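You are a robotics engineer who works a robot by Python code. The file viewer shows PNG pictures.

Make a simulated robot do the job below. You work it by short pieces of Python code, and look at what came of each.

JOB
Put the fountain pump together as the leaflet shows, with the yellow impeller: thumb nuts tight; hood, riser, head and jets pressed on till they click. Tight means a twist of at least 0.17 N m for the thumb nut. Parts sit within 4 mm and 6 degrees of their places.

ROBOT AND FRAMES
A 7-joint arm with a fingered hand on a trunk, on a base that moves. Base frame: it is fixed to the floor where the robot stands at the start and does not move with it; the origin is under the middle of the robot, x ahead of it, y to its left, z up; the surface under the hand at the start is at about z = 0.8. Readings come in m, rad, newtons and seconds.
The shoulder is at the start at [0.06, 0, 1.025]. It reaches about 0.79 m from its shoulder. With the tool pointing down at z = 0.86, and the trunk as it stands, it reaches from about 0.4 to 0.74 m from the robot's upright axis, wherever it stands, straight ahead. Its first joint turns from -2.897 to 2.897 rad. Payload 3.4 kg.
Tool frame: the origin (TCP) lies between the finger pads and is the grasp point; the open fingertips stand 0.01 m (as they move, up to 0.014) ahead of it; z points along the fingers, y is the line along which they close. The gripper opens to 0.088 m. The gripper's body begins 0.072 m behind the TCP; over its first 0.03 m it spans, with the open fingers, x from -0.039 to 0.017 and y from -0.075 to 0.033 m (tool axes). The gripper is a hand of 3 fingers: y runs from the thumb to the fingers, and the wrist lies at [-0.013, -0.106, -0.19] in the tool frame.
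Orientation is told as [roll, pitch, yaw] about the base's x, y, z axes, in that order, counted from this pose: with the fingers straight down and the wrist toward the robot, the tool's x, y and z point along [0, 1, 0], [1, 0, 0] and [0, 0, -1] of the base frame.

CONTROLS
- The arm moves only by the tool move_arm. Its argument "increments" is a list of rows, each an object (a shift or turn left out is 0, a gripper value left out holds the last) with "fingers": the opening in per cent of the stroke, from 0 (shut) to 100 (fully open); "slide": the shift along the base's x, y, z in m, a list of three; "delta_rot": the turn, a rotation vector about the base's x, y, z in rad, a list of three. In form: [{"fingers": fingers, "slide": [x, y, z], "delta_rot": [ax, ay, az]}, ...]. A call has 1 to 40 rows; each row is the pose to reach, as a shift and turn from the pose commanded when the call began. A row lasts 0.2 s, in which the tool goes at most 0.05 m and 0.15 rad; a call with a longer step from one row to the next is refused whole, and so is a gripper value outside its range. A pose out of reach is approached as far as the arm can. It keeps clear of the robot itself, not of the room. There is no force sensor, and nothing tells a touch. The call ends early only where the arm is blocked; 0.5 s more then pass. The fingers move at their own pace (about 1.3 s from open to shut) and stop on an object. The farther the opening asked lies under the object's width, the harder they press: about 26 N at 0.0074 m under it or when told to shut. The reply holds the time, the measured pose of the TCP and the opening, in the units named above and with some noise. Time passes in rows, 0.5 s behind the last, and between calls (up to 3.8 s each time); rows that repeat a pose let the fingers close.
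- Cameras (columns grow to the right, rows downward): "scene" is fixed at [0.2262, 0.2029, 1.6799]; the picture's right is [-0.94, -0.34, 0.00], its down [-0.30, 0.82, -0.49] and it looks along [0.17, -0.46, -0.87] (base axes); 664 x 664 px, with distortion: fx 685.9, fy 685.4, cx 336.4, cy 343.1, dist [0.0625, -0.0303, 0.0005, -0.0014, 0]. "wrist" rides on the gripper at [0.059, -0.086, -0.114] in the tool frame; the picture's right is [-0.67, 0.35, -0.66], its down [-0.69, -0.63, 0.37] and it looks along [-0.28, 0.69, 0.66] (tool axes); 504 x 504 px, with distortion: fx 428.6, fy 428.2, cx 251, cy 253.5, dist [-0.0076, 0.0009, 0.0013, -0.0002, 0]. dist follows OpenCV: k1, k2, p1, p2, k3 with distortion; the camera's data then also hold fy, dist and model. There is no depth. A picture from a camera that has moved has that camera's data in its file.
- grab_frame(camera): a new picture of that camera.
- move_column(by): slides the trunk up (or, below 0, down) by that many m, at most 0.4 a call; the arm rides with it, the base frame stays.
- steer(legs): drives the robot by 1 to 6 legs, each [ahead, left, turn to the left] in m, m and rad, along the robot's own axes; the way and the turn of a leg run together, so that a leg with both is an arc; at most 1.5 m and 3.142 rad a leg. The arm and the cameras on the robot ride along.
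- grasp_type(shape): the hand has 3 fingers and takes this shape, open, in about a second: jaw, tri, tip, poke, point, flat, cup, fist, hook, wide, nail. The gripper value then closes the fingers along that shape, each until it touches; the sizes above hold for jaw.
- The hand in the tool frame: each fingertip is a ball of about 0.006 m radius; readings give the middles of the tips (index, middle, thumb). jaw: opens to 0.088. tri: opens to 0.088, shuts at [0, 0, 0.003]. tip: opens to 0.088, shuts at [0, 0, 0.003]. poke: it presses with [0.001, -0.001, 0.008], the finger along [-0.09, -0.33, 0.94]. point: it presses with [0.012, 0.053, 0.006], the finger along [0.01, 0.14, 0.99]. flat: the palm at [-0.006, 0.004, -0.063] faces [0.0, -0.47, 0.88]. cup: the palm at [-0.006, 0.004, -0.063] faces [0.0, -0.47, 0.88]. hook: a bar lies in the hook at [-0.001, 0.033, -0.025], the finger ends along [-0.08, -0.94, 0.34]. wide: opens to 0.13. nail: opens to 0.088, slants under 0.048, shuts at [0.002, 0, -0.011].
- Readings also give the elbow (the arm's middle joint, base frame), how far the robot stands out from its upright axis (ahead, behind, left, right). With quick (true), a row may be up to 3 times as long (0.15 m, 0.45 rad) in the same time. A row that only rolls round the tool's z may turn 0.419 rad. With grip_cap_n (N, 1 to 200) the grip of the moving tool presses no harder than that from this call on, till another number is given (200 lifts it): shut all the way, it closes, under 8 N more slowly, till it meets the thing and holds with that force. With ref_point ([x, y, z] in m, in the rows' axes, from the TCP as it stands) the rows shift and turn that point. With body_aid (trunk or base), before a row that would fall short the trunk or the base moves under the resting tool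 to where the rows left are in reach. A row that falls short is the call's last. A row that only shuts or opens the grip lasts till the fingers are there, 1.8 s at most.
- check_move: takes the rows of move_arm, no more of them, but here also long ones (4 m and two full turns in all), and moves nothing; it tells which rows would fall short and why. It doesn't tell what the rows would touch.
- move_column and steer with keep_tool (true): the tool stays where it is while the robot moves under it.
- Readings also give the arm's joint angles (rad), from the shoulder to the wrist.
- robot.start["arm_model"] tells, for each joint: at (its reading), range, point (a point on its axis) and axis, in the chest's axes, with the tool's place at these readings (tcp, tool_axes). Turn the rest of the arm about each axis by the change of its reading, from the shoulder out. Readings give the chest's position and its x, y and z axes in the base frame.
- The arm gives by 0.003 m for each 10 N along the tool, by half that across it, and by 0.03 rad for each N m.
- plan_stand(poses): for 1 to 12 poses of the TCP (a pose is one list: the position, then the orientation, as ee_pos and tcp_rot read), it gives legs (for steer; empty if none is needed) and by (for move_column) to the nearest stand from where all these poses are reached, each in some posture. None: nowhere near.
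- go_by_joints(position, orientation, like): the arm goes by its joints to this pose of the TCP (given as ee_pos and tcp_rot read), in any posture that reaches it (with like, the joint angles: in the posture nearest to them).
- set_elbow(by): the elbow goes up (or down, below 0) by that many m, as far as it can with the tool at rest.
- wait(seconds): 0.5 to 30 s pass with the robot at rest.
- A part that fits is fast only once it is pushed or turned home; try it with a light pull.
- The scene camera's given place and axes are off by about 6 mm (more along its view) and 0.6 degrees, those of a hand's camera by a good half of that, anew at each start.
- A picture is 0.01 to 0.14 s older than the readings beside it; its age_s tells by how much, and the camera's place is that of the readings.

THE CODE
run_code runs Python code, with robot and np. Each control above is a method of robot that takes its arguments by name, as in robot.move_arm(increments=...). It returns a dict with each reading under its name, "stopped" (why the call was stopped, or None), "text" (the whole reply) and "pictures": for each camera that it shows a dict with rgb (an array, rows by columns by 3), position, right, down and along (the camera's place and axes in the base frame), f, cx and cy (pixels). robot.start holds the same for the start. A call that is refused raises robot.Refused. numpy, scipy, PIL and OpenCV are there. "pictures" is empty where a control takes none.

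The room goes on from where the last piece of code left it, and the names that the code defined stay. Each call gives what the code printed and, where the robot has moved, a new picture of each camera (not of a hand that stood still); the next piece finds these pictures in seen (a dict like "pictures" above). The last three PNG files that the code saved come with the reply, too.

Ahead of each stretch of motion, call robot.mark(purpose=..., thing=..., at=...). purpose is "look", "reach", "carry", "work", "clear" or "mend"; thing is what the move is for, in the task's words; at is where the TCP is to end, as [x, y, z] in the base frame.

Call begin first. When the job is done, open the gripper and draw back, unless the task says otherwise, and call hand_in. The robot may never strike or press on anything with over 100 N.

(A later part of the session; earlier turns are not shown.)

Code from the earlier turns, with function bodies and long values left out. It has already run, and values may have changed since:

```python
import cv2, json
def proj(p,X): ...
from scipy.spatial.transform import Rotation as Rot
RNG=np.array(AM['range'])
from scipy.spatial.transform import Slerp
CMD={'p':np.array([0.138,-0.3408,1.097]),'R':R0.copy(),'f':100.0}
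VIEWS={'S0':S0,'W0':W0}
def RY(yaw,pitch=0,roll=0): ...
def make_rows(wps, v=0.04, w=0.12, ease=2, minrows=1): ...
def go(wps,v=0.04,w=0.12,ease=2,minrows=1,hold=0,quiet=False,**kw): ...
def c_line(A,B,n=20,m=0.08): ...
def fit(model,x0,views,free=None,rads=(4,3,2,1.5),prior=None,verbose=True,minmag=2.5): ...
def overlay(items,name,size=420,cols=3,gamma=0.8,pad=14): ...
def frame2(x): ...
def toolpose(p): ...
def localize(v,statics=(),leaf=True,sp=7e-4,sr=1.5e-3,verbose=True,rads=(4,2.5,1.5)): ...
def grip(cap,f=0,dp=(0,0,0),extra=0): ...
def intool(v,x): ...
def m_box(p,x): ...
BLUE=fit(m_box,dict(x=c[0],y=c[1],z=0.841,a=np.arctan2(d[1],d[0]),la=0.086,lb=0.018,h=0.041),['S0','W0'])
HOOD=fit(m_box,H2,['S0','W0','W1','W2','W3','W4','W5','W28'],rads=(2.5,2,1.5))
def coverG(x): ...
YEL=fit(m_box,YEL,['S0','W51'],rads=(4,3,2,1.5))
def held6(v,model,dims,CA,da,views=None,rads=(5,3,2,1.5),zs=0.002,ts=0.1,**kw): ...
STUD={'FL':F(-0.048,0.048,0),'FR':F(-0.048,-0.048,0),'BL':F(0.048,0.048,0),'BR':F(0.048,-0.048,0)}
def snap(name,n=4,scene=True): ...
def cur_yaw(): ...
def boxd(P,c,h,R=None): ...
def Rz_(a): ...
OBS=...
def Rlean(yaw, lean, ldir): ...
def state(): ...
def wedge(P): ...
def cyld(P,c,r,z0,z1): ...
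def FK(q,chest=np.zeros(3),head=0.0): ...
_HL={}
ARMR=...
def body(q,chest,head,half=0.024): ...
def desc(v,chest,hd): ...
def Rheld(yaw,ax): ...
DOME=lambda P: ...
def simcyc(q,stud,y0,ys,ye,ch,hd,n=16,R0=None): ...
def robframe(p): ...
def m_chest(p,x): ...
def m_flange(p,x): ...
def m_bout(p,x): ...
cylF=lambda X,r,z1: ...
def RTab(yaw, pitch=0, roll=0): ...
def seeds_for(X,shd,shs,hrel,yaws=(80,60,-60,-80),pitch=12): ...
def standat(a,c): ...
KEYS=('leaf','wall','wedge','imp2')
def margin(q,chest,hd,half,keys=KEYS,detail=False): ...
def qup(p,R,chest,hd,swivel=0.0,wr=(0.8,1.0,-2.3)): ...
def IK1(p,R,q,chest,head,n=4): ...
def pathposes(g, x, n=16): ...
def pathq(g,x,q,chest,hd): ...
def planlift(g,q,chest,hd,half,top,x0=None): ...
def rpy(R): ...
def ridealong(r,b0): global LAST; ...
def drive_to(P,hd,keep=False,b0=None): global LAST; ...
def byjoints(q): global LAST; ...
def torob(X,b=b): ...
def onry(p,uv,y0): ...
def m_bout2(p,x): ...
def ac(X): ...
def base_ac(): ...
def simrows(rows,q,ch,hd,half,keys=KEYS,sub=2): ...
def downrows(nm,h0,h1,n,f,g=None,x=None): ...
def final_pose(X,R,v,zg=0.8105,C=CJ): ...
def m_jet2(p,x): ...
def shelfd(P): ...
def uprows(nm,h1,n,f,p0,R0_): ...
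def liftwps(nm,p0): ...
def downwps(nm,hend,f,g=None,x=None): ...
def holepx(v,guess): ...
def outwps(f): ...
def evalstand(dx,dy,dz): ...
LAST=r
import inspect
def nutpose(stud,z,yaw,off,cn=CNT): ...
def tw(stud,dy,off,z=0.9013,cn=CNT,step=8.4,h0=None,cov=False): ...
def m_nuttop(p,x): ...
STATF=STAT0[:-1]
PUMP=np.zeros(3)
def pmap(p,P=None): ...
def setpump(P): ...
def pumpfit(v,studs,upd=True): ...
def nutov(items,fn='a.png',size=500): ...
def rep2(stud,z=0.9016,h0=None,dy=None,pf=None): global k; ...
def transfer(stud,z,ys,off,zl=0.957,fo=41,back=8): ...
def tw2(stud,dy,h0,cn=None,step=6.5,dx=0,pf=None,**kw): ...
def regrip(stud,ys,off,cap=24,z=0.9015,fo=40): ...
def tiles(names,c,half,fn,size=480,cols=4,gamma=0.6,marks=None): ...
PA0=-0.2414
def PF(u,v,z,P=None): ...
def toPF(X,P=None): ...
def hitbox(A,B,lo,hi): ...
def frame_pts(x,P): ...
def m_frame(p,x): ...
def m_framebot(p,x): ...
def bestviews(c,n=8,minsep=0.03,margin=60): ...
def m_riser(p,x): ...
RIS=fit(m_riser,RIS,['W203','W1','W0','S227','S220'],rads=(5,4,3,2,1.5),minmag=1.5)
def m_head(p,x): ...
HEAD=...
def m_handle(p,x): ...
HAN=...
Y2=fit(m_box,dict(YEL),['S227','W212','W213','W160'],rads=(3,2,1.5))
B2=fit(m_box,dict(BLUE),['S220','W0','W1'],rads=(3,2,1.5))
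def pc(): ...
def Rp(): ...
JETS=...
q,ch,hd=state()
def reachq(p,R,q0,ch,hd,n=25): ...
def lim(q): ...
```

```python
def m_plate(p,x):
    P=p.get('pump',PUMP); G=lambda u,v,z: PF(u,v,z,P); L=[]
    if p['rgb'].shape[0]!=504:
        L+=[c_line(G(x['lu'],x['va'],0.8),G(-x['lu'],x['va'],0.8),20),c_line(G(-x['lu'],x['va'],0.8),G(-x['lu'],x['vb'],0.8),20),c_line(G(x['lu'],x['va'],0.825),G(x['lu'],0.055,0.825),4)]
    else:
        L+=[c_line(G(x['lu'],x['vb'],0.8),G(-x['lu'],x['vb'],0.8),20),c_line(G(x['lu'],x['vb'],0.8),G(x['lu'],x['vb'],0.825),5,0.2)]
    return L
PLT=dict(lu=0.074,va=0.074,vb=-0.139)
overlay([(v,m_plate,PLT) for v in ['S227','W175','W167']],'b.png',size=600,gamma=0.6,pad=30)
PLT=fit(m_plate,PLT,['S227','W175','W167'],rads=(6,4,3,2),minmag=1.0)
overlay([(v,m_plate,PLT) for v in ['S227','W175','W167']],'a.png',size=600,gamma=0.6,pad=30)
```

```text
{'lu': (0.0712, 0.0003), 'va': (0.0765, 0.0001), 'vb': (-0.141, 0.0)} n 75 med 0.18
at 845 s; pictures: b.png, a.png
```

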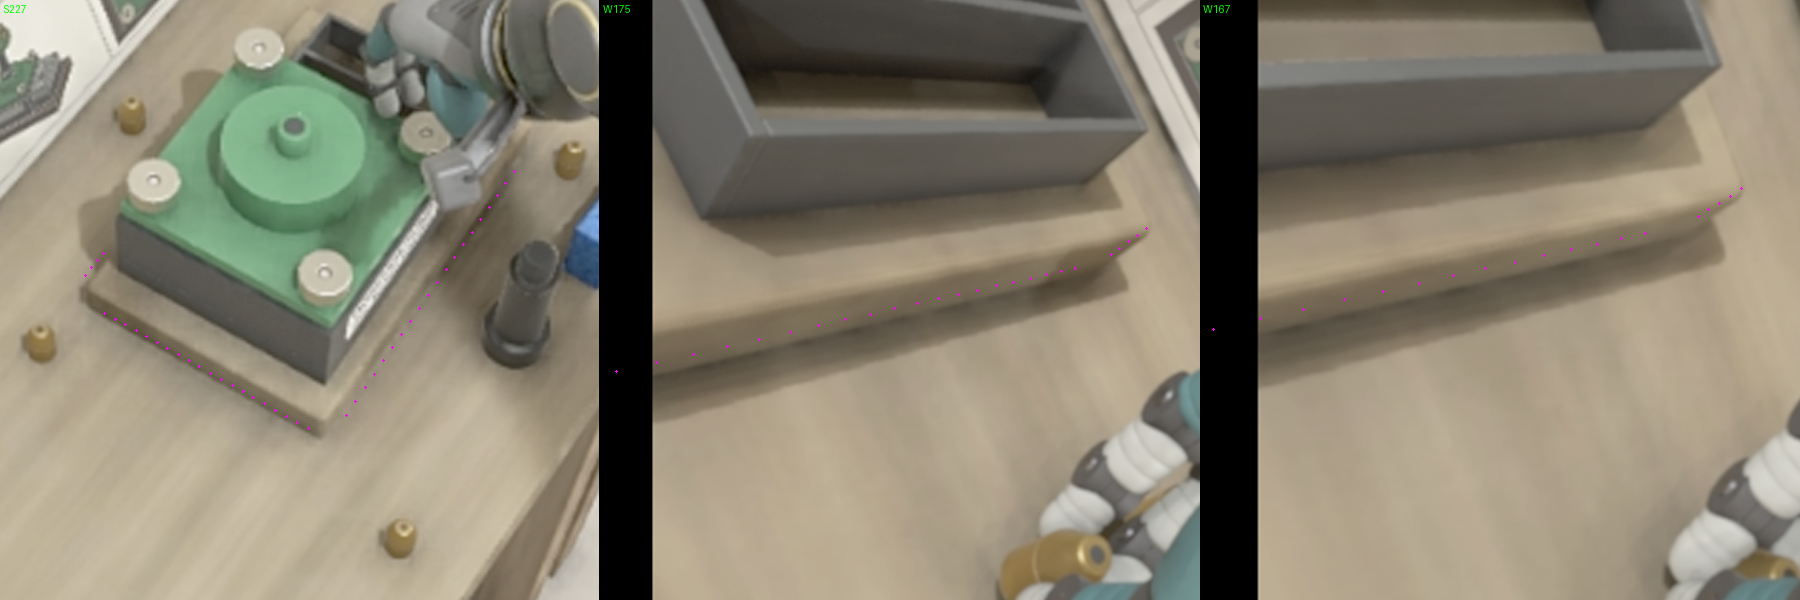

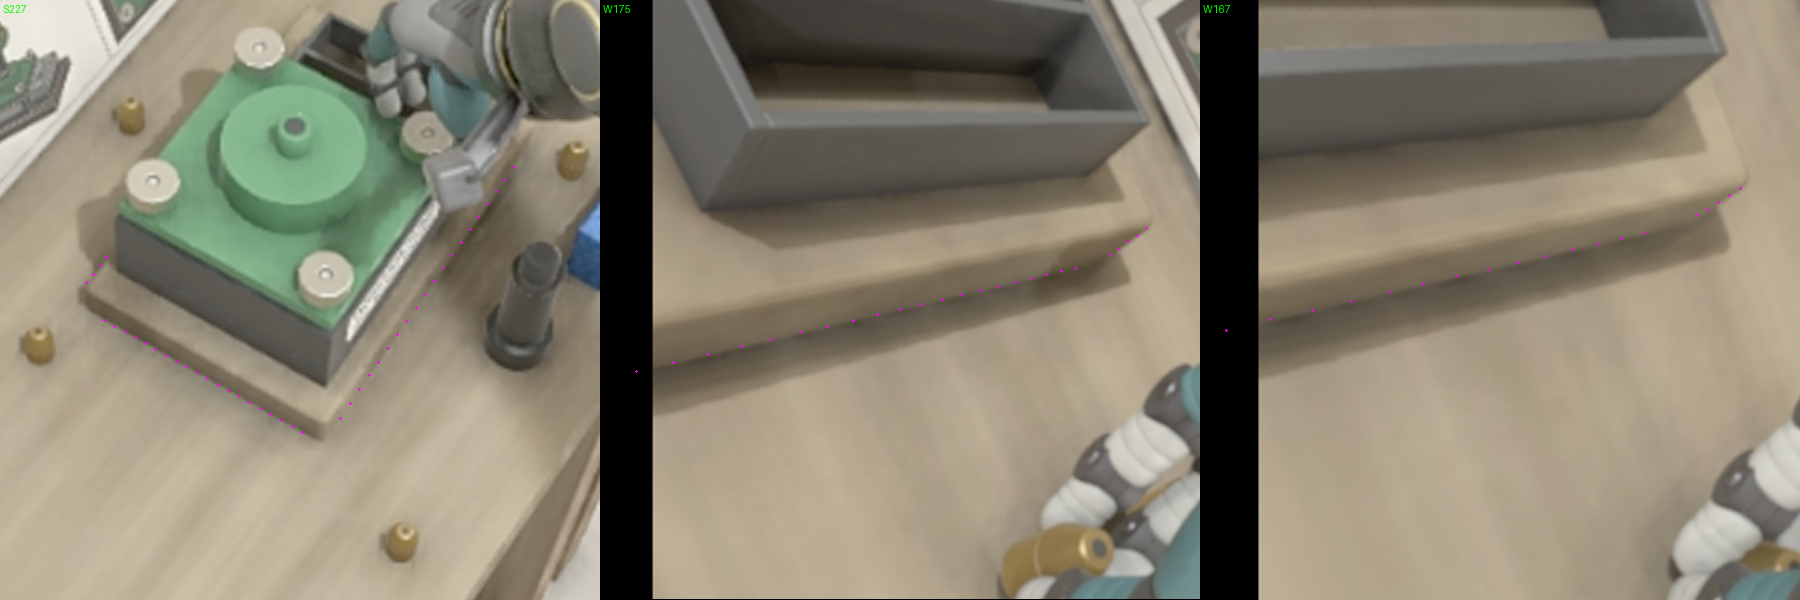

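```python
OBS['plate']=lambda P:boxd(P,PF(0,-0.0325,0.8125),np.array([0.075,0.1085,0.0125]),Rp())
q,ch,hd=state(); b=LAST['robot x, y, heading']; print(ch,b, FK(q,ch,hd)[0][:2])
def chest_of(bx,by,h,cz): return np.array([bx-0.003,by+0.001,cz])
KJ=('leaf','tower','pump','hoodon','plate','foams')
def evalpose(p,R,q1,c2,h,half=0.018,keys=KJ):
    qq=reachq(p,R,q1,c2,h,n=10); P,A,t,Rt=FK(qq,c2,h)
    if np.linalg.norm(t-p)>0.002: return -1,'reach',qq
    d=margin(qq,c2,h,half,keys,detail=True); kk_=min(d,key=lambda a:d[a][0]); return d[kk_][0],kk_+str(d[kk_][1]),qq
import itertools,time
t0=time.time()
qn=np.array([0,-0.1,0,1.9,0,0.8,0.0])
for (bx,by,h,cz) in [(-0.008,-0.107,-0.118,0.924),(-0.008,-0.107,-0.118,1.1),(-0.07,-0.09,-0.118,1.1),(-0.04,0.0,-0.25,1.1),(-0.04,0.0,-0.25,0.95),(-0.1,-0.22,-0.25,1.1),(-0.12,-0.32,-0.25,1.1),(-0.12,-0.32,-0.25,0.95)]:
    c2=chest_of(bx,by,h,cz); q1=reachq(PF(0,0,1.05),RY(-10),qn,c2,h); res=[]
    for yaw in (-120,-105,-90,-75,15,30,45,60,75):
        for lean,ld in [(0,0)]+[(l,d) for l in (10,20) for d in range(0,360,45)]:
            m,w,qq=evalpose(np.r_[JETS['JB'],0.812],Rlean(yaw,lean,ld),q1,c2,h)
            if lim(qq)>0.08: res.append((round(m*1000),w,yaw,lean,ld))
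    res.sort(reverse=True); print((bx,by,h,cz),np.round(q1,2),res[:3],'| upright',[r for r in res if r[3]==0][:2])
print(time.time()-t0)
```

```text
[-0.009  -0.1065  0.9253] [-0.0081, -0.1072, -0.116] [[ 0.0516 -0.1136  0.7721]
 [ 0.0517 -0.1135  0.9256]]
(-0.008, -0.107, -0.118, 0.924) [ 0.16 -0.19 -0.43  1.68  0.27  1.09 -0.61] [(10, 'leaf53', -90, 0, 0), (7, 'pump40', -105, 10, 315), (6, 'tower26', -105, 10, 0)] | upright [(10, 'leaf53', -90, 0, 0), (-5, 'leaf73', -105, 0, 0)]
(-0.008, -0.107, -0.118, 1.1) [ 0.11 -0.11 -0.54  2.18  0.55  0.58 -1.  ] [(12, 'leaf62', 75, 10, 315), (11, 'tower22', 75, 10, 0), (11, 'leaf62', 75, 10, 270)] | upright [(10, 'leaf53', -90, 0, 0), (8, 'leaf62', 60, 0, 0)]
(-0.07, -0.09, -0.118, 1.1) [ 0.26  0.12 -0.33  1.94  0.64  0.6  -0.98] [(11, 'tower31', -105, 10, 45), (10, 'leaf53', -90, 0, 0), (8, 'tower31', -105, 10, 0)] | upright [(10, 'leaf53', -90, 0, 0), (2, 'leaf57', 45, 0, 0)]
(-0.04, 0.0, -0.25, 1.1) [ 0.38  0.27 -0.32  1.76  0.77  0.76 -1.21] [(10, 'leaf53', -90, 0, 0), (9, 'tower31', -105, 10, 45), (7, 'tower31', -105, 10, 0)] | upright [(10, 'leaf53', -90, 0, 0), (-5, 'leaf73', -105, 0, 0)]
(-0.04, 0.0, -0.25, 0.95) [ 0.34  0.21 -0.38  1.36  0.56  1.15 -0.88] [(10, 'tower31', -105, 10, 45), (10, 'leaf53', -90, 0, 0), (8, 'tower31', -105, 10, 0)] | upright [(10, 'leaf53', -90, 0, 0), (-5, 'leaf73', -105, 0, 0)]
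(-0.1, -0.22, -0.25, 1.1) [-0.   -0.02 -0.04  2.1   0.16  0.42 -0.24] [(13, 'leaf62', 75, 10, 45), (12, 'leaf62', 75, 10, 315), (12, 'leaf62', 75, 10, 0)] | upright [(12, 'leaf62', 75, 0, 0), (8, 'leaf62', 60, 0, 0)]
(-0.12, -0.32, -0.25, 1.1) [-0.1   0.    0.18  2.07 -0.29  0.45  0.43] [(13, 'leaf62', 75, 10, 90), (13, 'leaf62', 75, 10, 45), (12, 'leaf62', 75, 10, 315)] | upright [(12, 'leaf62', 75, 0, 0), (8, 'leaf62', 60, 0, 0)]
(-0.12, -0.32, -0.25, 0.95) [-0.1  -0.09  0.17  1.68 -0.13  0.92  0.24] [(13, 'leaf62', 75, 10, 90), (13, 'leaf62', 75, 10, 45), (12, 'leaf62', 75, 10, 315)] | upright [(12, 'leaf62', 75, 0, 0), (8, 'leaf62', 60, 0, 0)]
12.659344673156738
at 845 s; pictures: none, as the robot has not moved
```

```python
def marg2(qq,c2,h,half=0.018,keys=KJ):
    B,r,t,Rt,P=body(qq,c2,h,half); c={k_:(OBS[k_](B)-r) for k_ in keys}; n=len(ARMR)
    idx={'arm':np.arange(n),'body':np.r_[n+np.arange(7),n+np.arange(34,40)],'fing':n+np.arange(7,34)}; o={}
    for g,ii in idx.items():
        kk_=min(c,key=lambda a:c[a][ii].min()); o[g]=(int(round(1000*c[kk_][ii].min())),kk_)
    return o
for (bx,by,h,cz) in [(-0.008,-0.107,-0.118,0.924),(-0.008,-0.107,-0.118,1.1),(-0.07,-0.09,-0.118,1.0),(-0.07,-0.09,-0.118,1.1),(-0.04,0.0,-0.25,1.1),(-0.09,-0.18,-0.25,1.1),(-0.1,-0.22,-0.25,1.1),(-0.12,-0.32,-0.25,1.1)]:
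    c2=chest_of(bx,by,h,cz); q1=reachq(PF(0,0,1.05),RY(-10),qn,c2,h); print((bx,by,h,cz))
    for yaw in (-95,-90,60,70,78):
        qq=reachq(np.r_[JETS['JB'],0.812],RY(yaw),q1,c2,h); print('   ',yaw,marg2(qq,c2,h),np.round(qq,2))
```

```text
(-0.008, -0.107, -0.118, 0.924)
    -95 {'arm': (15, 'tower'), 'body': (10, 'leaf'), 'fing': (11, 'leaf')} [ 0.1   0.56 -0.21  1.54 -0.63  0.94  1.62]
    -90 {'arm': (11, 'tower'), 'body': (15, 'pump'), 'fing': (10, 'leaf')} [ 0.09  0.54 -0.24  1.59 -0.63  0.86  1.55]
    60 {'arm': (-23, 'tower'), 'body': (24, 'leaf'), 'fing': (8, 'leaf')} [ 0.47  0.94 -0.38  0.95  0.91  1.58 -2.04]
    70 {'arm': (-33, 'tower'), 'body': (25, 'leaf'), 'fing': (11, 'leaf')} [ 0.5   1.04 -0.37  0.76  0.88  1.72 -2.1 ]
    78 {'arm': (-36, 'tower'), 'body': (19, 'leaf'), 'fing': (13, 'leaf')} [ 0.52  1.15 -0.36  0.55  0.86  1.84 -2.14]
(-0.008, -0.107, -0.118, 1.1)
    -95 {'arm': (22, 'tower'), 'body': (10, 'leaf'), 'fing': (11, 'leaf')} [-0.45  1.34 -1.04  1.52  0.63  0.61  1.06]
    -90 {'arm': (13, 'tower'), 'body': (15, 'pump'), 'fing': (10, 'leaf')} [-0.47  1.34 -1.05  1.56  0.74  0.55  0.89]
    60 {'arm': (13, 'tower'), 'body': (24, 'leaf'), 'fing': (8, 'leaf')} [ 0.48  1.28 -0.36  0.92  1.02  1.34 -2.23]
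    70 {'arm': (7, 'tower'), 'body': (25, 'leaf'), 'fing': (11, 'leaf')} [ 0.51  1.38 -0.36  0.71  0.95  1.48 -2.27]
    78 {'arm': (-5, 'tower'), 'body': (19, 'leaf'), 'fing': (13, 'leaf')} [ 0.54  1.51 -0.36  0.46  0.9   1.61 -2.28]
(-0.07, -0.09, -0.118, 1.0)
    -95 {'arm': (25, 'tower'), 'body': (10, 'leaf'), 'fing': (11, 'leaf')} [-0.14  1.05 -0.69  1.16 -0.05  0.88  1.37]
    -90 {'arm': (16, 'tower'), 'body': (15, 'pump'), 'fing': (10, 'leaf')} [-0.16  1.03 -0.71  1.22 -0.02  0.8   1.27]
    60 {'arm': (-5, 'tower'), 'body': (3, 'pump'), 'fing': (0, 'plate')} [ 0.54  1.2  -0.17  0.68  0.78  1.47 -1.95]
    70 {'arm': (-18, 'tower'), 'body': (-2, 'pump'), 'fing': (-7, 'plate')} [ 0.51  1.27 -0.24  0.58  0.82  1.62 -2.08]
    78 {'arm': (61, 'tower'), 'body': (-7, 'tower'), 'fing': (-23, 'tower')} [-12.53 -11.04 -21.29 -43.08 -19.87 -21.1   50.45]
(-0.07, -0.09, -0.118, 1.1)
    -95 {'arm': (23, 'tower'), 'body': (10, 'leaf'), 'fing': (11, 'leaf')} [-0.28  1.49 -1.09  1.08  0.62  0.83  1.17]
    -90 {'arm': (14, 'tower'), 'body': (15, 'pump'), 'fing': (10, 'leaf')} [-0.3   1.47 -1.08  1.15  0.65  0.75  1.05]
    60 {'arm': (0, 'tower'), 'body': (6, 'pump'), 'fing': (3, 'plate')} [ 0.61  1.76 -0.14 -0.05  0.76  1.57 -1.8 ]
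    70 {'arm': (-7, 'tower'), 'body': (2, 'pump'), 'fing': (-2, 'plate')} [ 0.57  1.62 -0.18  0.21  0.77  1.56 -2.01]
    78 {'arm': (-18, 'tower'), 'body': (-40, 'pump'), 'fing': (-51, 'pump')} [ 0.46  1.25 -0.2   0.97  0.68  1.45 -2.47]
(-0.04, 0.0, -0.25, 1.1)
    -95 {'arm': (22, 'tower'), 'body': (10, 'leaf'), 'fing': (11, 'leaf')} [-0.21  1.54 -1.15  0.99  0.75  0.8   0.99]
    -90 {'arm': (12, 'tower'), 'body': (15, 'pump'), 'fing': (10, 'leaf')} [-0.23  1.51 -1.12  1.06  0.78  0.71  0.86]
    60 {'arm': (375, 'tower'), 'body': (704, 'tower'), 'fing': (689, 'tower')} [ 1.94 18.77  9.93 31.75 27.79 -3.88 27.35]
    70 {'arm': (246, 'plate'), 'body': (220, 'plate'), 'fing': (212, 'plate')} [-18.25  -9.67 -14.3   37.55 -11.87   3.76 -18.29]
    78 {'arm': (375, 'tower'), 'body': (528, 'pump'), 'fing': (584, 'pump')} [-91.58 -50.26  21.15  22.56 -52.23  23.46 -32.14]
(-0.09, -0.18, -0.25, 1.1)
    -95 {'arm': (17, 'tower'), 'body': (10, 'leaf'), 'fing': (11, 'leaf')} [-0.39  1.23 -0.56  1.12 -0.16  0.86  1.7 ]
    -90 {'arm': (14, 'tower'), 'body': (15, 'pump'), 'fing': (10, 'leaf')} [-0.43  1.21 -0.6   1.19 -0.13  0.77  1.62]
    60 {'arm': (34, 'tower'), 'body': (24, 'leaf'), 'fing': (8, 'leaf')} [ 0.32  1.35  0.02  0.73  0.69  1.19 -1.92]
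    70 {'arm': (22, 'tower'), 'body': (26, 'leaf'), 'fing': (12, 'leaf')} [ 0.31  1.56  0.01  0.34  0.63  1.43 -1.93]
    78 {'arm': (12, 'tower'), 'body': (10, 'pump'), 'fing': (1, 'plate')} [ 0.3   1.86 -0.01 -0.24  0.6   1.72 -1.87]
(-0.1, -0.22, -0.25, 1.1)
    -95 {'arm': (6, 'tower'), 'body': (10, 'leaf'), 'fing': (11, 'leaf')} [-0.33  1.19 -0.3   1.09 -0.45  0.96  1.89]
    -90 {'arm': (4, 'tower'), 'body': (15, 'pump'), 'fing': (10, 'leaf')} [-0.35  1.16 -0.33  1.16 -0.45  0.87  1.84]
    60 {'arm': (46, 'leaf'), 'body': (24, 'leaf'), 'fing': (8, 'leaf')} [ 0.29  1.28  0.11  0.87  0.63  1.07 -1.89]
    70 {'arm': (35, 'leaf'), 'body': (25, 'leaf'), 'fing': (11, 'leaf')} [ 0.26  1.41  0.09  0.62  0.58  1.27 -1.94]
    78 {'arm': (22, 'tower'), 'body': (21, 'pump'), 'fing': (10, 'plate')} [ 0.22  1.85  0.07 -0.21  0.54  1.67 -1.84]
(-0.12, -0.32, -0.25, 1.1)
    -95 {'arm': (-14, 'tower'), 'body': (10, 'leaf'), 'fing': (11, 'leaf')} [-0.35  1.26 -0.02  0.9  -0.67  1.21  2.08]
    -90 {'arm': (-14, 'tower'), 'body': (15, 'pump'), 'fing': (10, 'leaf')} [-0.36  1.22 -0.02  0.99 -0.7   1.12  2.04]
    60 {'arm': (46, 'leaf'), 'body': (24, 'leaf'), 'fing': (8, 'leaf')} [ 0.38  1.27  0.61  1.07  0.09  0.8  -1.55]
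    70 {'arm': (35, 'leaf'), 'body': (25, 'leaf'), 'fing': (11, 'leaf')} [ 0.3   1.34  0.55  0.89  0.13  0.99 -1.69]
    78 {'arm': (27, 'leaf'), 'body': (19, 'leaf'), 'fing': (13, 'leaf')} [ 0.23  1.41  0.51  0.7   0.14  1.16 -1.79]
at 845 s; pictures: none, as the robot has not moved
```

```python
def pyaw(): return np.degrees(PA0+PUMP[2])
def simwps(wps,q,c2,h,half,keys,v=0.04,w=0.14,name=''):
    sv=dict(CMD); P,A,t,Rt=FK(q,c2,h); CMD['p'],CMD['R']=t,Rt; rows=make_rows(wps,v=v,w=w,ease=1); CMD.update(sv)
    qs=[]; worst={}; 
    for ps in rows:
        q=IK1(ps[0],ps[1],q,c2,h); qs.append(q); o=marg2(q,c2,h,half,keys)
        for g in o:
            if o[g][0]<worst.get(g,(999,))[0]: worst[g]=o[g]+(len(qs),)
    qs=np.array(qs); print(name,len(rows),worst,'lim',round(min(lim(a) for a in qs),2),'q6',round(np.abs(qs[:,5]).min(),2),'step',round(np.abs(np.diff(qs,axis=0)).max(),2),np.round(q,2)); return q
def seq1(q,c2,h,yb=72.1,yh=73.3):
    A=pyaw(); K0=('leaf','pump','riser','head','hood','blue','foams','tray')
    Y=np.array([YEL['x'],YEL['y'],0.835]); Bl=np.array([BLUE['x'],BLUE['y'],0.835]); Ho=np.array([HOOD['x'],HOOD['y'],0.832]); Ri=np.array([RIS['x'],RIS['y'],0.86]); He=np.array([HEAD['x'],HEAD['y'],0.843])
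    up=lambda p,z: np.r_[p[:2],z]; p=FK(q,c2,h)[2]
    q=simwps([(up(p,0.955),RY(-38)),(np.array([0.38,-0.2,0.96]),RY(5)),(up(Y,0.89),RY(56.4)),(Y,)],q,c2,h,0.055,K0,name='toYEL')
    S1=PF(0,-0.083,0.859); S2=PF(0,-0.111,0.859)
    q=simwps([(up(Y,0.88),),(np.array([0.40,-0.2,0.975]),RY(20)),(up(S1,0.965),RY(A)),(S1,)],q,c2,h,0.05,K0,name='insYEL')
    q=simwps([(up(S1,0.93),),(up(Bl,0.90),RY(yb)),(Bl,)],q,c2,h,0.055,('leaf','pump','riser','foams'),name='toBLUE')
    q=simwps([(up(Bl,0.90),),(up(S2,0.92),RY(A)),(S2,)],q,c2,h,0.05,('leaf','pump','riser','foams'),name='insBLUE')
    q=simwps([(up(S2,0.95),),(np.array([0.42,-0.25,0.97]),RY((A+yh)/2)),(up(Ho,0.89),RY(yh)),(Ho,)],q,c2,h,0.02,('leaf','pump','riser','head','tray','foot'),name='toHOOD')
    S3=PF(0,-0.097,0.881); ya=yh+16.7+A
    q=simwps([(up(Ho,0.88),),(np.array([0.42,-0.22,0.985]),),(up(S3,0.975),RY(ya)),(S3,)],q,c2,h,0.012,('leaf','pump','riser','head','tray','foams'),name='onHOOD')
    for yr in (75,45,20,0,-40,-100):
        q2=simwps([(up(S3,0.94),),(up(Ri,0.92),RY(yr)),(Ri,)],q,c2,h,0.025,('leaf','pump','foams'),name='  toRIS %d'%yr)
        q3=simwps([(up(Ri,0.95),),(PF(0,0,1.01),RY(min(yr,10))),(PF(0,0,0.975),)],q2,c2,h,0.018,('leaf','pump','foams'),name='    onRIS')
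q,ch,hd=state()
seq1(q,ch,hd)
```

```text
toYEL 17 {'arm': (112, 'head', 17), 'body': (59, 'pump', 1), 'fing': (22, 'pump', 4)} lim 0.34 q6 0.58 step 0.18 [-0.23  0.23  0.08  1.94  0.77  0.64 -1.35]
insYEL 18 {'arm': (67, 'pump', 18), 'body': (24, 'pump', 18), 'fing': (4, 'pump', 18)} lim 0.55 q6 0.68 step 0.15 [ 0.29  0.12 -0.61  2.02  0.84  0.71 -1.34]
toBLUE 15 {'arm': (86, 'pump', 1), 'body': (38, 'pump', 1), 'fing': (7, 'pump', 1)} lim 0.16 q6 0.74 step 0.18 [ 0.66  0.51 -0.62  1.64  0.57  1.7  -2.79]
insBLUE 15 {'arm': (81, 'pump', 15), 'body': (44, 'pump', 15), 'fing': (13, 'pump', 7)} lim 0.17 q6 0.8 step 0.15 [ 0.27  0.22 -0.72  1.93  0.93  0.8  -1.43]
toHOOD 17 {'arm': (37, 'leaf', 17), 'body': (28, 'leaf', 17), 'fing': (30, 'pump', 7)} lim 0.64 q6 0.83 step 0.14 [-0.13  0.69 -0.26  1.28  0.86  1.25 -1.77]
onHOOD 16 {'arm': (44, 'leaf', 1), 'body': (34, 'leaf', 1), 'fing': (7, 'pump', 16)} lim -0.15 q6 1.29 step 0.23 [ 0.56  0.75 -0.53  1.09  0.75  1.91 -2.47]
  toRIS 75 8 {'arm': (82, 'pump', 8), 'body': (46, 'pump', 8), 'fing': (7, 'pump', 1)} lim -0.05 q6 1.6 step 0.28 [ 0.37  0.21 -0.65  1.92  0.51  1.6  -2.6 ]
    onRIS 13 {'arm': (98, 'pump', 1), 'body': (57, 'pump', 1), 'fing': (37, 'pump', 13)} lim 0.18 q6 1.08 step 0.16 [ 0.2  -0.09 -0.51  1.83  0.56  1.08 -1.2 ]
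  toRIS 45 9 {'arm': (101, 'pump', 9), 'body': (45, 'pump', 9), 'fing': (7, 'pump', 1)} lim -0.05 q6 1.36 step 0.3 [ 0.35  0.04 -0.73  2.1   0.63  1.36 -2.23]
    onRIS 9 {'arm': (115, 'pump', 1), 'body': (54, 'pump', 1), 'fing': (30, 'pump', 1)} lim 0.45 q6 1.09 step 0.19 [ 0.23 -0.09 -0.48  1.83  0.57  1.09 -1.21]
  toRIS 20 12 {'arm': (114, 'pump', 12), 'body': (41, 'pump', 12), 'fing': (7, 'pump', 1)} lim -0.04 q6 1.06 step 0.21 [ 0.34 -0.18 -0.74  2.27  0.61  1.06 -1.85]
    onRIS 8 {'arm': (127, 'pump', 1), 'body': (51, 'pump', 1), 'fing': (24, 'pump', 1)} lim 0.33 q6 1.09 step 0.13 [ 0.26 -0.09 -0.46  1.83  0.57  1.09 -1.21]
  toRIS 0 14 {'arm': (122, 'pump', 14), 'body': (39, 'pump', 14), 'fing': (7, 'pump', 1)} lim -0.05 q6 0.81 step 0.18 [ 0.38 -0.36 -0.65  2.41  0.51  0.81 -1.47]
    onRIS 8 {'arm': (135, 'pump', 1), 'body': (49, 'pump', 1), 'fing': (22, 'pump', 1)} lim 0.19 q6 0.86 step 0.11 [ 0.33 -0.15 -0.35  1.89  0.49  0.97 -1.  ]
  toRIS -40 19 {'arm': (129, 'pump', 19), 'body': (40, 'pump', 19), 'fing': (7, 'pump', 1)} lim -0.05 q6 0.46 step 0.18 [ 0.7  -0.55 -0.17  2.6   0.19  0.46 -0.43]
    onRIS 8 {'arm': (141, 'pump', 1), 'body': (50, 'pump', 1), 'fing': (21, 'pump', 1)} lim 0.01 q6 0.54 step 0.14 [ 0.78 -0.28  0.24  2.02  0.05  0.75  0.02]
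  toRIS -100 27 {'arm': (91, 'pump', 27), 'body': (50, 'pump', 27), 'fing': (7, 'pump', 1)} lim -0.05 q6 0.67 step 0.21 [ 1.29 -0.54  0.76  2.48 -0.29  0.76  1.26]
    onRIS 8 {'arm': (106, 'pump', 1), 'body': (59, 'pump', 1), 'fing': (37, 'pump', 8)} lim 0.12 q6 0.82 step 0.19 [ 1.44 -0.08  1.17  1.78 -0.58  1.29  1.5 ]
at 845 s; pictures: none, as the robot has not moved
```

```python
def lift_chest(q,ch,h,cz):
    P,A,t,Rt=FK(q,ch,h)
    for z in np.linspace(ch[2],cz,12)[1:]: q=IK1(t,Rt,q,np.r_[ch[:2],z],h)
    return q,np.r_[ch[:2],cz]
def seq1(q,c2,h,yb=72.1,yh=73.3,yrs=(45,0,-100)):
    A=pyaw(); K0=('leaf','pump','riser','head','hood','blue','foams','tray')
    Y=np.array([YEL['x'],YEL['y'],0.835]); Bl=np.array([BLUE['x'],BLUE['y'],0.835]); Ho=np.array([HOOD['x'],HOOD['y'],0.832]); Ri=np.array([RIS['x'],RIS['y'],0.86]); He=np.array([HEAD['x'],HEAD['y'],0.843])
    up=lambda p,z: np.r_[p[:2],z]; p=FK(q,c2,h)[2]
    q=simwps([(up(p,0.955),RY(-38)),(np.array([0.38,-0.2,0.96]),RY(5)),(up(Y,0.89),RY(56.4)),(Y,)],q,c2,h,0.055,K0,name='toYEL')
    S1=PF(0,-0.083,0.859); S2=PF(0,-0.111,0.859)
    q=simwps([(up(Y,0.88),),(np.array([0.40,-0.2,0.975]),RY(20)),(up(S1,0.965),RY(A)),(S1,)],q,c2,h,0.05,K0,name='insYEL')
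    q=simwps([(up(S1,0.93),),(up(Bl,0.90),RY(yb)),(Bl,)],q,c2,h,0.055,('leaf','pump','riser','foams'),name='toBLUE')
    q=simwps([(up(Bl,0.90),),(up(S2,0.92),RY(A)),(S2,)],q,c2,h,0.05,('leaf','pump','riser','foams'),name='insBLUE')
    q=simwps([(up(S2,0.95),),(np.array([0.42,-0.25,0.97]),RY((A+yh)/2)),(up(Ho,0.89),RY(yh)),(Ho,)],q,c2,h,0.02,('leaf','pump','riser','head','tray','foot'),name='toHOOD')
    S3=PF(0,-0.097,0.881); ya=yh+16.7+A
    q=simwps([(up(Ho,0.88),),(np.array([0.42,-0.22,0.985]),),(up(S3,0.975),RY(ya)),(S3,)],q,c2,h,0.012,('leaf','pump','riser','head','tray','foams'),name='onHOOD')
    for yr in yrs:
        q2=simwps([(up(S3,0.94),),(up(Ri,0.92),RY(yr)),(Ri,)],q,c2,h,0.025,('leaf','pump','foams'),name='  toRIS %d'%yr)
        q3=simwps([(up(Ri,0.95),),(PF(0,0,1.01),RY(np.clip(yr,-60,10))),(PF(0,0,0.975),)],q2,c2,h,0.018,('leaf','pump','foams'),name='    onRIS')
q,ch,hd=state()
print('--- 0.924, hood -106'); seq1(q,ch,hd,yh=-106.7,yrs=(-100,-70))
for cz in (1.0,1.08):
    q2,c2=lift_chest(q,ch,hd,cz); print('---',cz); seq1(q2,c2,hd,yrs=(45,10))
```

```text
--- 0.924, hood -106
toYEL 17 {'arm': (112, 'head', 17), 'body': (59, 'pump', 1), 'fing': (22, 'pump', 4)} lim 0.34 q6 0.58 step 0.18 [-0.23  0.23  0.08  1.94  0.77  0.64 -1.35]
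insYEL 18 {'arm': (67, 'pump', 18), 'body': (24, 'pump', 18), 'fing': (4, 'pump', 18)} lim 0.55 q6 0.68 step 0.15 [ 0.29  0.12 -0.61  2.02  0.84  0.71 -1.34]
toBLUE 15 {'arm': (86, 'pump', 1), 'body': (38, 'pump', 1), 'fing': (7, 'pump', 1)} lim 0.16 q6 0.74 step 0.18 [ 0.66  0.51 -0.62  1.64  0.57  1.7  -2.79]
insBLUE 15 {'arm': (81, 'pump', 15), 'body': (44, 'pump', 15), 'fing': (13, 'pump', 7)} lim 0.17 q6 0.8 step 0.15 [ 0.27  0.22 -0.72  1.93  0.93  0.8  -1.43]
toHOOD 18 {'arm': (97, 'pump', 1), 'body': (48, 'leaf', 18), 'fing': (28, 'leaf', 18)} lim 0.12 q6 0.71 step 0.45 [-0.27  0.93  0.21  0.87 -0.69  1.74  2.19]
onHOOD 16 {'arm': (59, 'pump', 16), 'body': (41, 'pump', 16), 'fing': (9, 'pump', 16)} lim 0.13 q6 0.98 step 0.19 [ 0.36  0.15 -0.13  1.88 -0.71  0.98  1.56]
  toRIS -100 8 {'arm': (77, 'pump', 1), 'body': (50, 'pump', 8), 'fing': (7, 'pump', 1)} lim 0.08 q6 0.96 step 0.15 [ 0.35 -0.37 -0.05  2.48 -0.79  0.96  1.69]
    onRIS 10 {'arm': (105, 'pump', 1), 'body': (58, 'pump', 1), 'fing': (37, 'pump', 10)} lim 0.12 q6 0.9 step 0.14 [ 0.12 -0.25 -0.21  1.99 -0.51  0.9   0.82]
  toRIS -70 9 {'arm': (77, 'pump', 1), 'body': (44, 'pump', 9), 'fing': (7, 'pump', 1)} lim -0.04 q6 0.64 step 0.19 [ 0.37 -0.56 -0.19  2.61 -0.74  0.64  1.06]
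    onRIS 8 {'arm': (127, 'pump', 1), 'body': (54, 'pump', 1), 'fing': (29, 'pump', 1)} lim 0.0 q6 0.71 step 0.14 [ 0.15 -0.25 -0.18  1.99 -0.51  0.89  0.81]
--- 1.0
toYEL 17 {'arm': (112, 'head', 17), 'body': (59, 'pump', 1), 'fing': (22, 'pump', 4)} lim 0.19 q6 0.31 step 0.21 [-0.29  0.39  0.01  2.    1.06  0.51 -1.68]
insYEL 18 {'arm': (67, 'pump', 18), 'body': (24, 'pump', 18), 'fing': (4, 'pump', 18)} lim 0.39 q6 0.55 step 0.2 [ 0.26  0.32 -0.66  2.1   1.23  0.65 -1.72]
toBLUE 15 {'arm': (86, 'pump', 1), 'body': (38, 'pump', 1), 'fing': (7, 'pump', 1)} lim 0.1 q6 0.67 step 0.19 [ 0.65  0.67 -0.63  1.7   0.65  1.55 -2.9 ]
insBLUE 15 {'arm': (81, 'pump', 15), 'body': (44, 'pump', 15), 'fing': (13, 'pump', 7)} lim 0.12 q6 0.75 step 0.16 [ 0.28  0.41 -0.72  2.01  1.26  0.75 -1.75]
toHOOD 17 {'arm': (37, 'leaf', 17), 'body': (28, 'leaf', 17), 'fing': (30, 'pump', 7)} lim 0.57 q6 0.76 step 0.16 [-0.16  0.82 -0.3   1.34  0.98  1.15 -1.93]
onHOOD 16 {'arm': (44, 'leaf', 1), 'body': (34, 'leaf', 1), 'fing': (7, 'pump', 16)} lim 0.05 q6 1.18 step 0.18 [ 0.52  0.84 -0.57  1.22  0.79  1.76 -2.59]
  toRIS 45 9 {'arm': (101, 'pump', 9), 'body': (45, 'pump', 9), 'fing': (7, 'pump', 1)} lim 0.13 q6 1.25 step 0.27 [ 0.33  0.26 -0.79  2.18  0.81  1.25 -2.49]
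    onRIS 9 {'arm': (115, 'pump', 1), 'body': (54, 'pump', 1), 'fing': (30, 'pump', 1)} lim 0.4 q6 0.91 step 0.2 [ 0.1  -0.03 -0.63  2.02  0.69  0.91 -1.4 ]
  toRIS 10 13 {'arm': (119, 'pump', 13), 'body': (40, 'pump', 13), 'fing': (7, 'pump', 1)} lim 0.13 q6 0.83 step 0.21 [ 0.19 -0.02 -0.93  2.44  0.9   0.83 -2.08]
    onRIS 8 {'arm': (131, 'pump', 1), 'body': (50, 'pump', 1), 'fing': (23, 'pump', 1)} lim 0.15 q6 0.83 step 0.24 [ 0.09 -0.03 -0.64  2.02  0.69  0.91 -1.4 ]
--- 1.08
toYEL 17 {'arm': (112, 'head', 17), 'body': (59, 'pump', 1), 'fing': (22, 'pump', 4)} lim 0.09 q6 0.1 step 1.08 [-0.56  0.64 -0.29  1.98  1.57  0.58 -2.14]
insYEL 18 {'arm': (67, 'pump', 18), 'body': (24, 'pump', 18), 'fing': (4, 'pump', 18)} lim 0.26 q6 0.52 step 0.19 [ 0.17  0.64 -0.77  2.1   1.71  0.78 -2.09]
toBLUE 15 {'arm': (86, 'pump', 1), 'body': (38, 'pump', 1), 'fing': (7, 'pump', 1)} lim -0.05 q6 0.75 step 0.18 [ 0.6   0.93 -0.7   1.68  0.84  1.48 -3.06]
insBLUE 15 {'arm': (81, 'pump', 15), 'body': (44, 'pump', 15), 'fing': (13, 'pump', 7)} lim -0.04 q6 0.83 step 0.15 [ 0.24  0.7  -0.77  2.02  1.66  0.83 -2.06]
toHOOD 17 {'arm': (37, 'leaf', 17), 'body': (28, 'leaf', 17), 'fing': (30, 'pump', 7)} lim 0.49 q6 0.83 step 0.17 [-0.23  1.02 -0.42  1.32  1.18  1.11 -2.09]
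onHOOD 16 {'arm': (44, 'leaf', 1), 'body': (34, 'leaf', 1), 'fing': (7, 'pump', 16)} lim 0.19 q6 1.14 step 0.17 [ 0.46  1.02 -0.66  1.25  0.92  1.66 -2.71]
  toRIS 45 9 {'arm': (101, 'pump', 9), 'body': (45, 'pump', 9), 'fing': (7, 'pump', 1)} lim 0.22 q6 1.23 step 0.26 [ 0.31  0.6  -0.81  2.19  1.1   1.23 -2.78]
    onRIS 9 {'arm': (115, 'pump', 1), 'body': (54, 'pump', 1), 'fing': (30, 'pump', 1)} lim 0.27 q6 0.84 step 0.21 [-0.15  0.19 -0.94  2.14  1.05  0.84 -1.77]
  toRIS 10 13 {'arm': (119, 'pump', 13), 'body': (40, 'pump', 13), 'fing': (7, 'pump', 1)} lim 0.11 q6 0.88 step 0.26 [ 0.21  0.46 -0.93  2.45  1.45  1.   -2.58]
    onRIS 8 {'arm': (131, 'pump', 1), 'body': (50, 'pump', 1), 'fing': (23, 'pump', 1)} lim 0.11 q6 0.78 step 0.39 [-0.2   0.2  -0.99  2.14  1.06  0.85 -1.78]
at 845 s; pictures: none, as the robot has not moved
```

```python
up=lambda p,z: np.r_[np.array(p)[:2],z]
YEL.update(x=0.4617,y=0.0500,z=0.8405,h=0.0402,la=0.090,lb=0.022)
yY=np.degrees(YEL['a'])+180; RYe=RY(yY); CF=np.array([-0.002,0,0.0])
Yc=np.array([YEL['x'],YEL['y'],0.835]); pY=Yc-RYe@CF
robot.mark(purpose='reach',thing='yellow foam',at=[float(a) for a in pY])
p=CMD['p']
r=go([(up(p,0.955),RY(-38),45),(np.array([0.385,-0.19,0.955]),RY(8),70),(up(pY,0.885)+np.array([-0.003,-0.01,0]),RY(yY-3),100),(up(pY,0.868),RYe,100)],v=0.045,w=0.14)
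r=robot.grasp_type(shape='wide'); LAST=r; print(r['text']); CMD['f']=100
snap('228'); k=229
localize('W228',STATF,verbose=True)
y=fit(m_box,dict(YEL),['W228','S228'],free=['x','y','a'],rads=(4,3,2,1.5))
overlay([('W228',m_box,y),('S228',m_box,y)],'a.png',size=600)
```

```text
t 848.9 ee [0.4573, 0.0538, 0.8677] rot [ 0.1  0.1 56.3] w 0.0829 cmd [0.46   0.0511 0.868 ] stopped None q [-0.304, 0.169, 0.012, 1.899, 0.703, 0.712, -1.243]
t: 849.8
ee_pos: [0.4572, 0.0535, 0.8677]
tcp_rot: [0.001, 0.002, 0.983]
gripper_width: 0.1292
shape: wide
fingertips: [[0.0047, 0.0704, -0.0109], [-0.009, 0.0701, -0.0118], [-0.0002, -0.0701, -0.0122]]
joint angles: [-0.302, 0.169, 0.012, 1.901, 0.702, 0.712, -1.243]
elbow: [0.1299, -0.0988, 1.176]
trunk travel left (down, up): [-0.398, 0.192]
robot x, y, heading: [-0.0081, -0.1072, -0.118]
stands out: [0.497, 0.273, 0.287, 0.269]
chest position: [-0.0086, -0.1061, 0.9253]
chest axes: [[0.9935, -0.1141, 0.0003], [0.1141, 0.9935, -0.0007], [-0.0003, 0.0008, 1.0]]
W228 leaf 0 edges 117 med 0.38 corr [ 0.  -0.1 -0.8  0.3  0.6 -1.2] sd [0.22 0.25 0.17] tool [0.4567 0.053  0.8677] tool-cmd mm [-3.4  1.9 -0.3] deg [-0.15  0.18 -0.04]
{'x': (0.4617, 0.0), 'y': (0.05, 0.0), 'a': (-2.1571, 0.0008)} n 222 med 0.18
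at 850 s; pictures: scene, wrist, a.png
```

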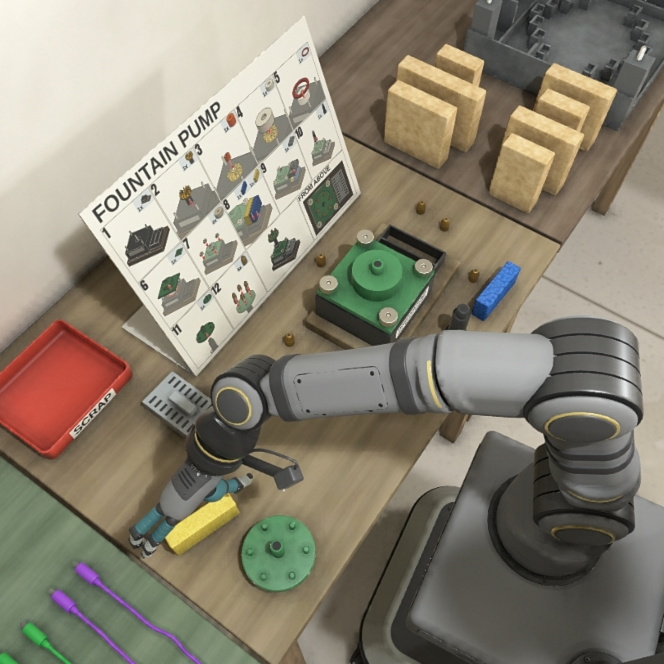

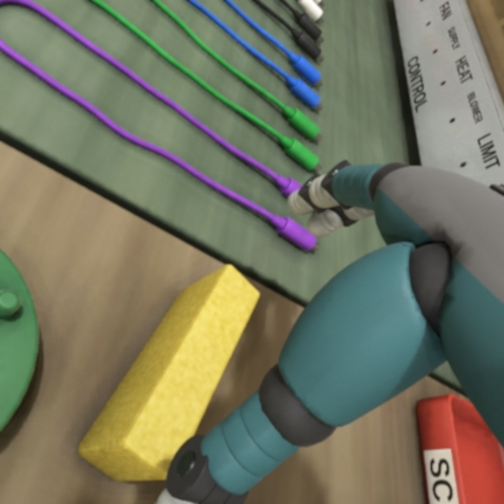

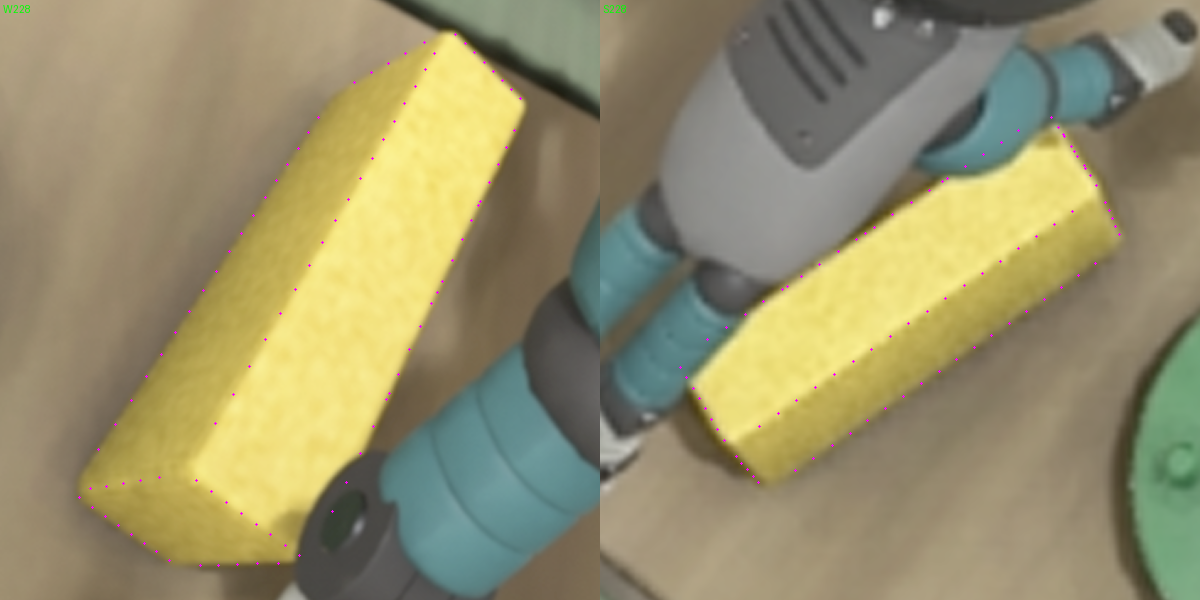

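```python
off=np.array([-0.0028,0.0016,0])
r=go([(up(pY-off,0.85),RYe,84),(up(pY-off,0.834),RYe,80)],v=0.014,ease=1)
print(r['fingertips'])
snap('229'); k=230
localize('W229',STATF,verbose=True); print(intool('W229',YEL)[0])
```

```text
t 851.2 ee [0.4609, 0.0511, 0.8337] rot [ 0.   0.1 56.5] w 0.1077 cmd [0.4628 0.0495 0.834 ] stopped None q [-0.274, 0.234, 0.03, 1.936, 0.782, 0.644, -1.358]
[[0.0042, 0.0572, -0.0023], [-0.0084, 0.058, -0.0008], [0.0004, -0.0594, -0.0044]]
W229 leaf 0 edges 83 med 0.33 corr [-0.7  0.  -1.5  0.8  0.4 -2.8] sd [0.18 0.23 0.23] tool [0.46   0.0491 0.834 ] tool-cmd mm [-2.9 -0.5  0. ] deg [-0.07  0.14  0.02]
[-0.0009  0.0017 -0.0065]
at 851 s; pictures: scene, wrist
```

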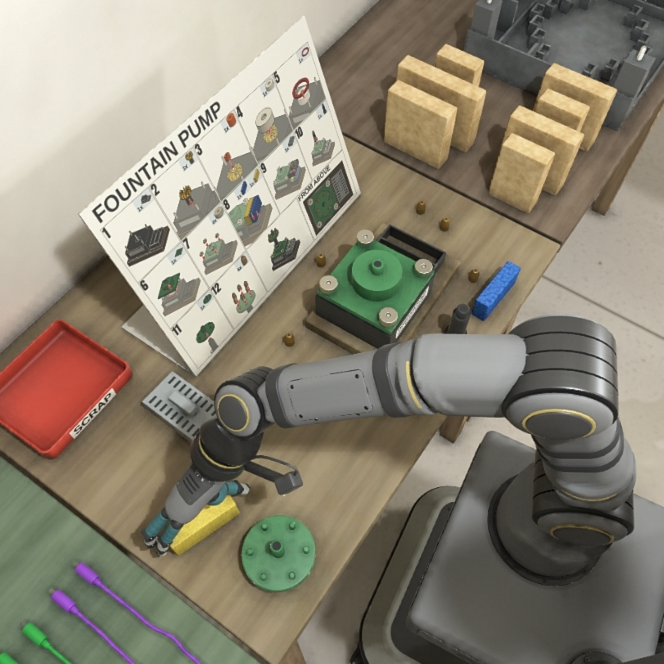

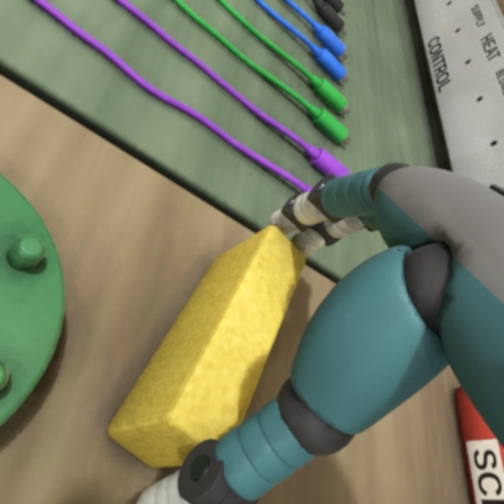

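```python
R=CMD['R']; r=grip(10,dp=R@np.array([0.001,0.0012,0]),extra=1)
robot.mark(purpose='carry',thing='yellow foam',at=[float(a) for a in PF(0,-0.083,0.858)])
p=CMD['p']; r=go([(up(p,0.865)+np.array([-0.002,-0.006,0]),RY(cur_yaw()-3))],v=0.02,ease=1); print(r['fingertips'])
snap('230'); k=231
localize('W230',[s for s in STATF if s[1] is not YEL]+[(m_head,HEAD)],verbose=True)
def m_box6(p,x):
    G,a_=coverG(x); a,b=x['la']/2,x['lb']/2; cs=[(a,b),(a,-b),(-a,-b),(-a,b)]
    T=[G(*c,0) for c in cs]; Bm=[G(*c,-x['h']) for c in cs]; C=G(0,0,0); L=[]
    vis=x.get('vis',{}).get(id(p))
    if vis is None:
        vis=[((((T[i]+T[(i+1)%4])/2)-C)@(p['position']-(T[i]+T[(i+1)%4])/2))>0 for i in range(4)]; x.setdefault('vis',{})[id(p)]=vis
    for i in range(4):
        j=(i+1)%4; n=20 if i%2==1 else 7
        L.append(c_line(T[i],T[j],n))
        if vis[i]: L.append(c_line(Bm[i],Bm[j],n))
        if vis[i] or vis[i-1]: L.append(c_line(T[i],Bm[i],7,0.15))
    return L
def handmask(v,extra=0):
    p=VIEWS[v]; t,Rt=toolpose(p); f=np.array(p['rd']['fingertips']); M=np.zeros((504,504),np.uint8)
    cv2.fillPoly(M,[np.array([[504,180],[420,158],[370,158],[365,235],[310,282],[284,322],[278,375],[330,450],[440,370],[504,450]],np.int32)],1)
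    uv=proj(p,t+f@Rt.T); d=np.linalg.norm(t+f@Rt.T-p['position'],axis=1); r=0.0068*430/d+2+extra
    for a,b,rr in [(uv[0],(320,205),r[0]),(uv[1],(340,240),r[1]),(uv[2],(315,415),r[2]+8),((320,205),(380,185),20),((340,240),(380,225),20)]:
        cv2.line(M,tuple(int(q) for q in a),tuple(int(q) for q in b),1,int(2*rr))
    p['mask']=M; return M
handmask('W230')
FD=dict(la=0.090,lb=0.022,h=0.040)
CAf=(np.array([-0.0018,0.0,-0.0065]),np.array([0,0,-1.])); 
h,CAf,DAf=held6('W230',m_box6,dict(FD,vis={}),CAf,0.0,views=['W230','S230'],rads=(6,4,3,2,1.5))
overlay([('W230',m_box6,h),('S230',m_box6,h)],'a.png',size=600)
```

```text
t 852.6 ee [0.4617, 0.052, 0.8343] rot [ 0.   0.1 56.3] w 0.0959 cmd [0.4627 0.0511 0.834 ] stopped None q [-0.278, 0.234, 0.031, 1.937, 0.782, 0.641, -1.356]
tips [[0.0042, 0.0572, -0.0023], [-0.0093, 0.046, 0.0031], [0.0004, -0.0554, -0.0017]]
t 853.5 ee [0.4586, 0.0455, 0.864] rot [-0.2  0.1 53.2] w 0.0926 cmd [0.4607 0.0451 0.865 ] stopped None q [-0.295, 0.155, 0.007, 1.93, 0.702, 0.675, -1.215]
[[0.005, 0.0491, 0.0014], [-0.0091, 0.0478, 0.0035], [0.0009, -0.0517, -0.0004]]
W230 leaf 0 edges 12 med 0.29 corr [-1.3  0.4 -0.6  0.3  1.1  0. ] sd [0.38 0.26 0.63] tool [0.4576 0.0442 0.8632] tool-cmd mm [-3.1 -0.9 -1.8] deg [-0.22  0.04 -0.06]
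Traceback (most recent call last):
  File "code11", line 30, in fit
    Dd=[(VIEWS[v],)+find(VIEWS[v],*cat(model(VIEWS[v],x)),rad,minmag) for v in views]
                    ~~~~^^^^^^^^^^^^^^^^^^^^^^^^^^^^^^^^^^^^^^^^^^^^^
  File "code75", line 10, in find
    e,nr,ok=_find(p,P,T,rad,minmag); return e,nr,ok&~bad
            ~~~~~^^^^^^^^^^^^^^^^^^
  File "code11", line 23, in find
    M=handmask(p)
  File "code233", line 20, in handmask
    p=VIEWS[v]; t,Rt=toolpose(p); f=np.array(p['rd']['fingertips']); M=np.zeros((504,504),np.uint8)
      ~~~~~^^^
TypeError: unhashable type: 'dict'
at 854 s; pictures: scene, wrist
```

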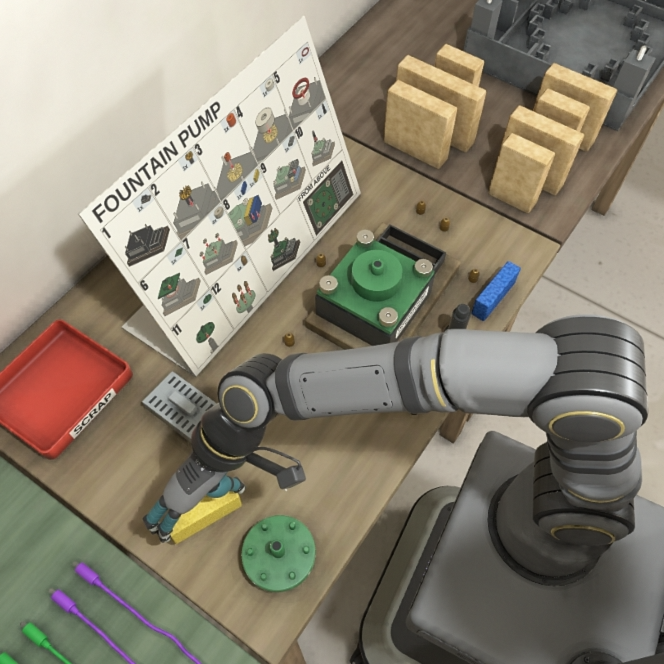

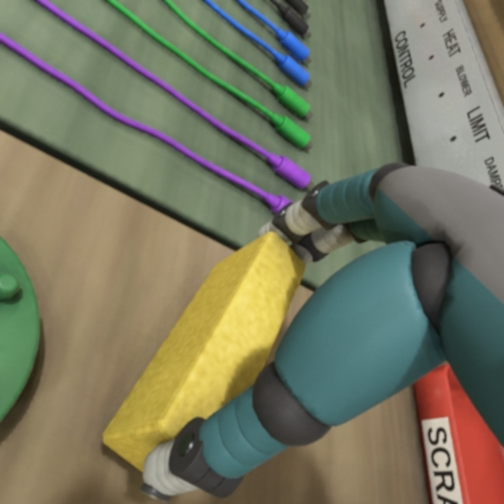

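```python
import linecache,re
widemask=handmask
srcs=[]
for fn,ent in list(linecache.cache.items()):
    if fn.startswith('code') and len(ent)>2:
        L=ent[2]
        for i,l in enumerate(L):
            if l.startswith('def handmask') or l.startswith('handmask='):
                j=i+1
                while j<len(L) and L[j].startswith((' ','\t')): j+=1
                srcs.append((int(fn[4:]),''.join(x if x.endswith('\n') else x+'\n' for x in L[i:j])))
for n,s in sorted(srcs): print(n,s)
```

```text
11 def handmask(p):
    return p.get('mask',HANDMASK if p['rgb'].shape[0]==504 else None)

233 def handmask(v,extra=0):
    p=VIEWS[v]; t,Rt=toolpose(p); f=np.array(p['rd']['fingertips']); M=np.zeros((504,504),np.uint8)
    cv2.fillPoly(M,[np.array([[504,180],[420,158],[370,158],[365,235],[310,282],[284,322],[278,375],[330,450],[440,370],[504,450]],np.int32)],1)
    uv=proj(p,t+f@Rt.T); d=np.linalg.norm(t+f@Rt.T-p['position'],axis=1); r=0.0068*430/d+2+extra
    for a,b,rr in [(uv[0],(320,205),r[0]),(uv[1],(340,240),r[1]),(uv[2],(315,415),r[2]+8),((320,205),(380,185),20),((340,240),(380,225),20)]:
        cv2.line(M,tuple(int(q) for q in a),tuple(int(q) for q in b),1,int(2*rr))
    p['mask']=M; return M
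at 854 s; pictures: none, as the robot has not moved
```

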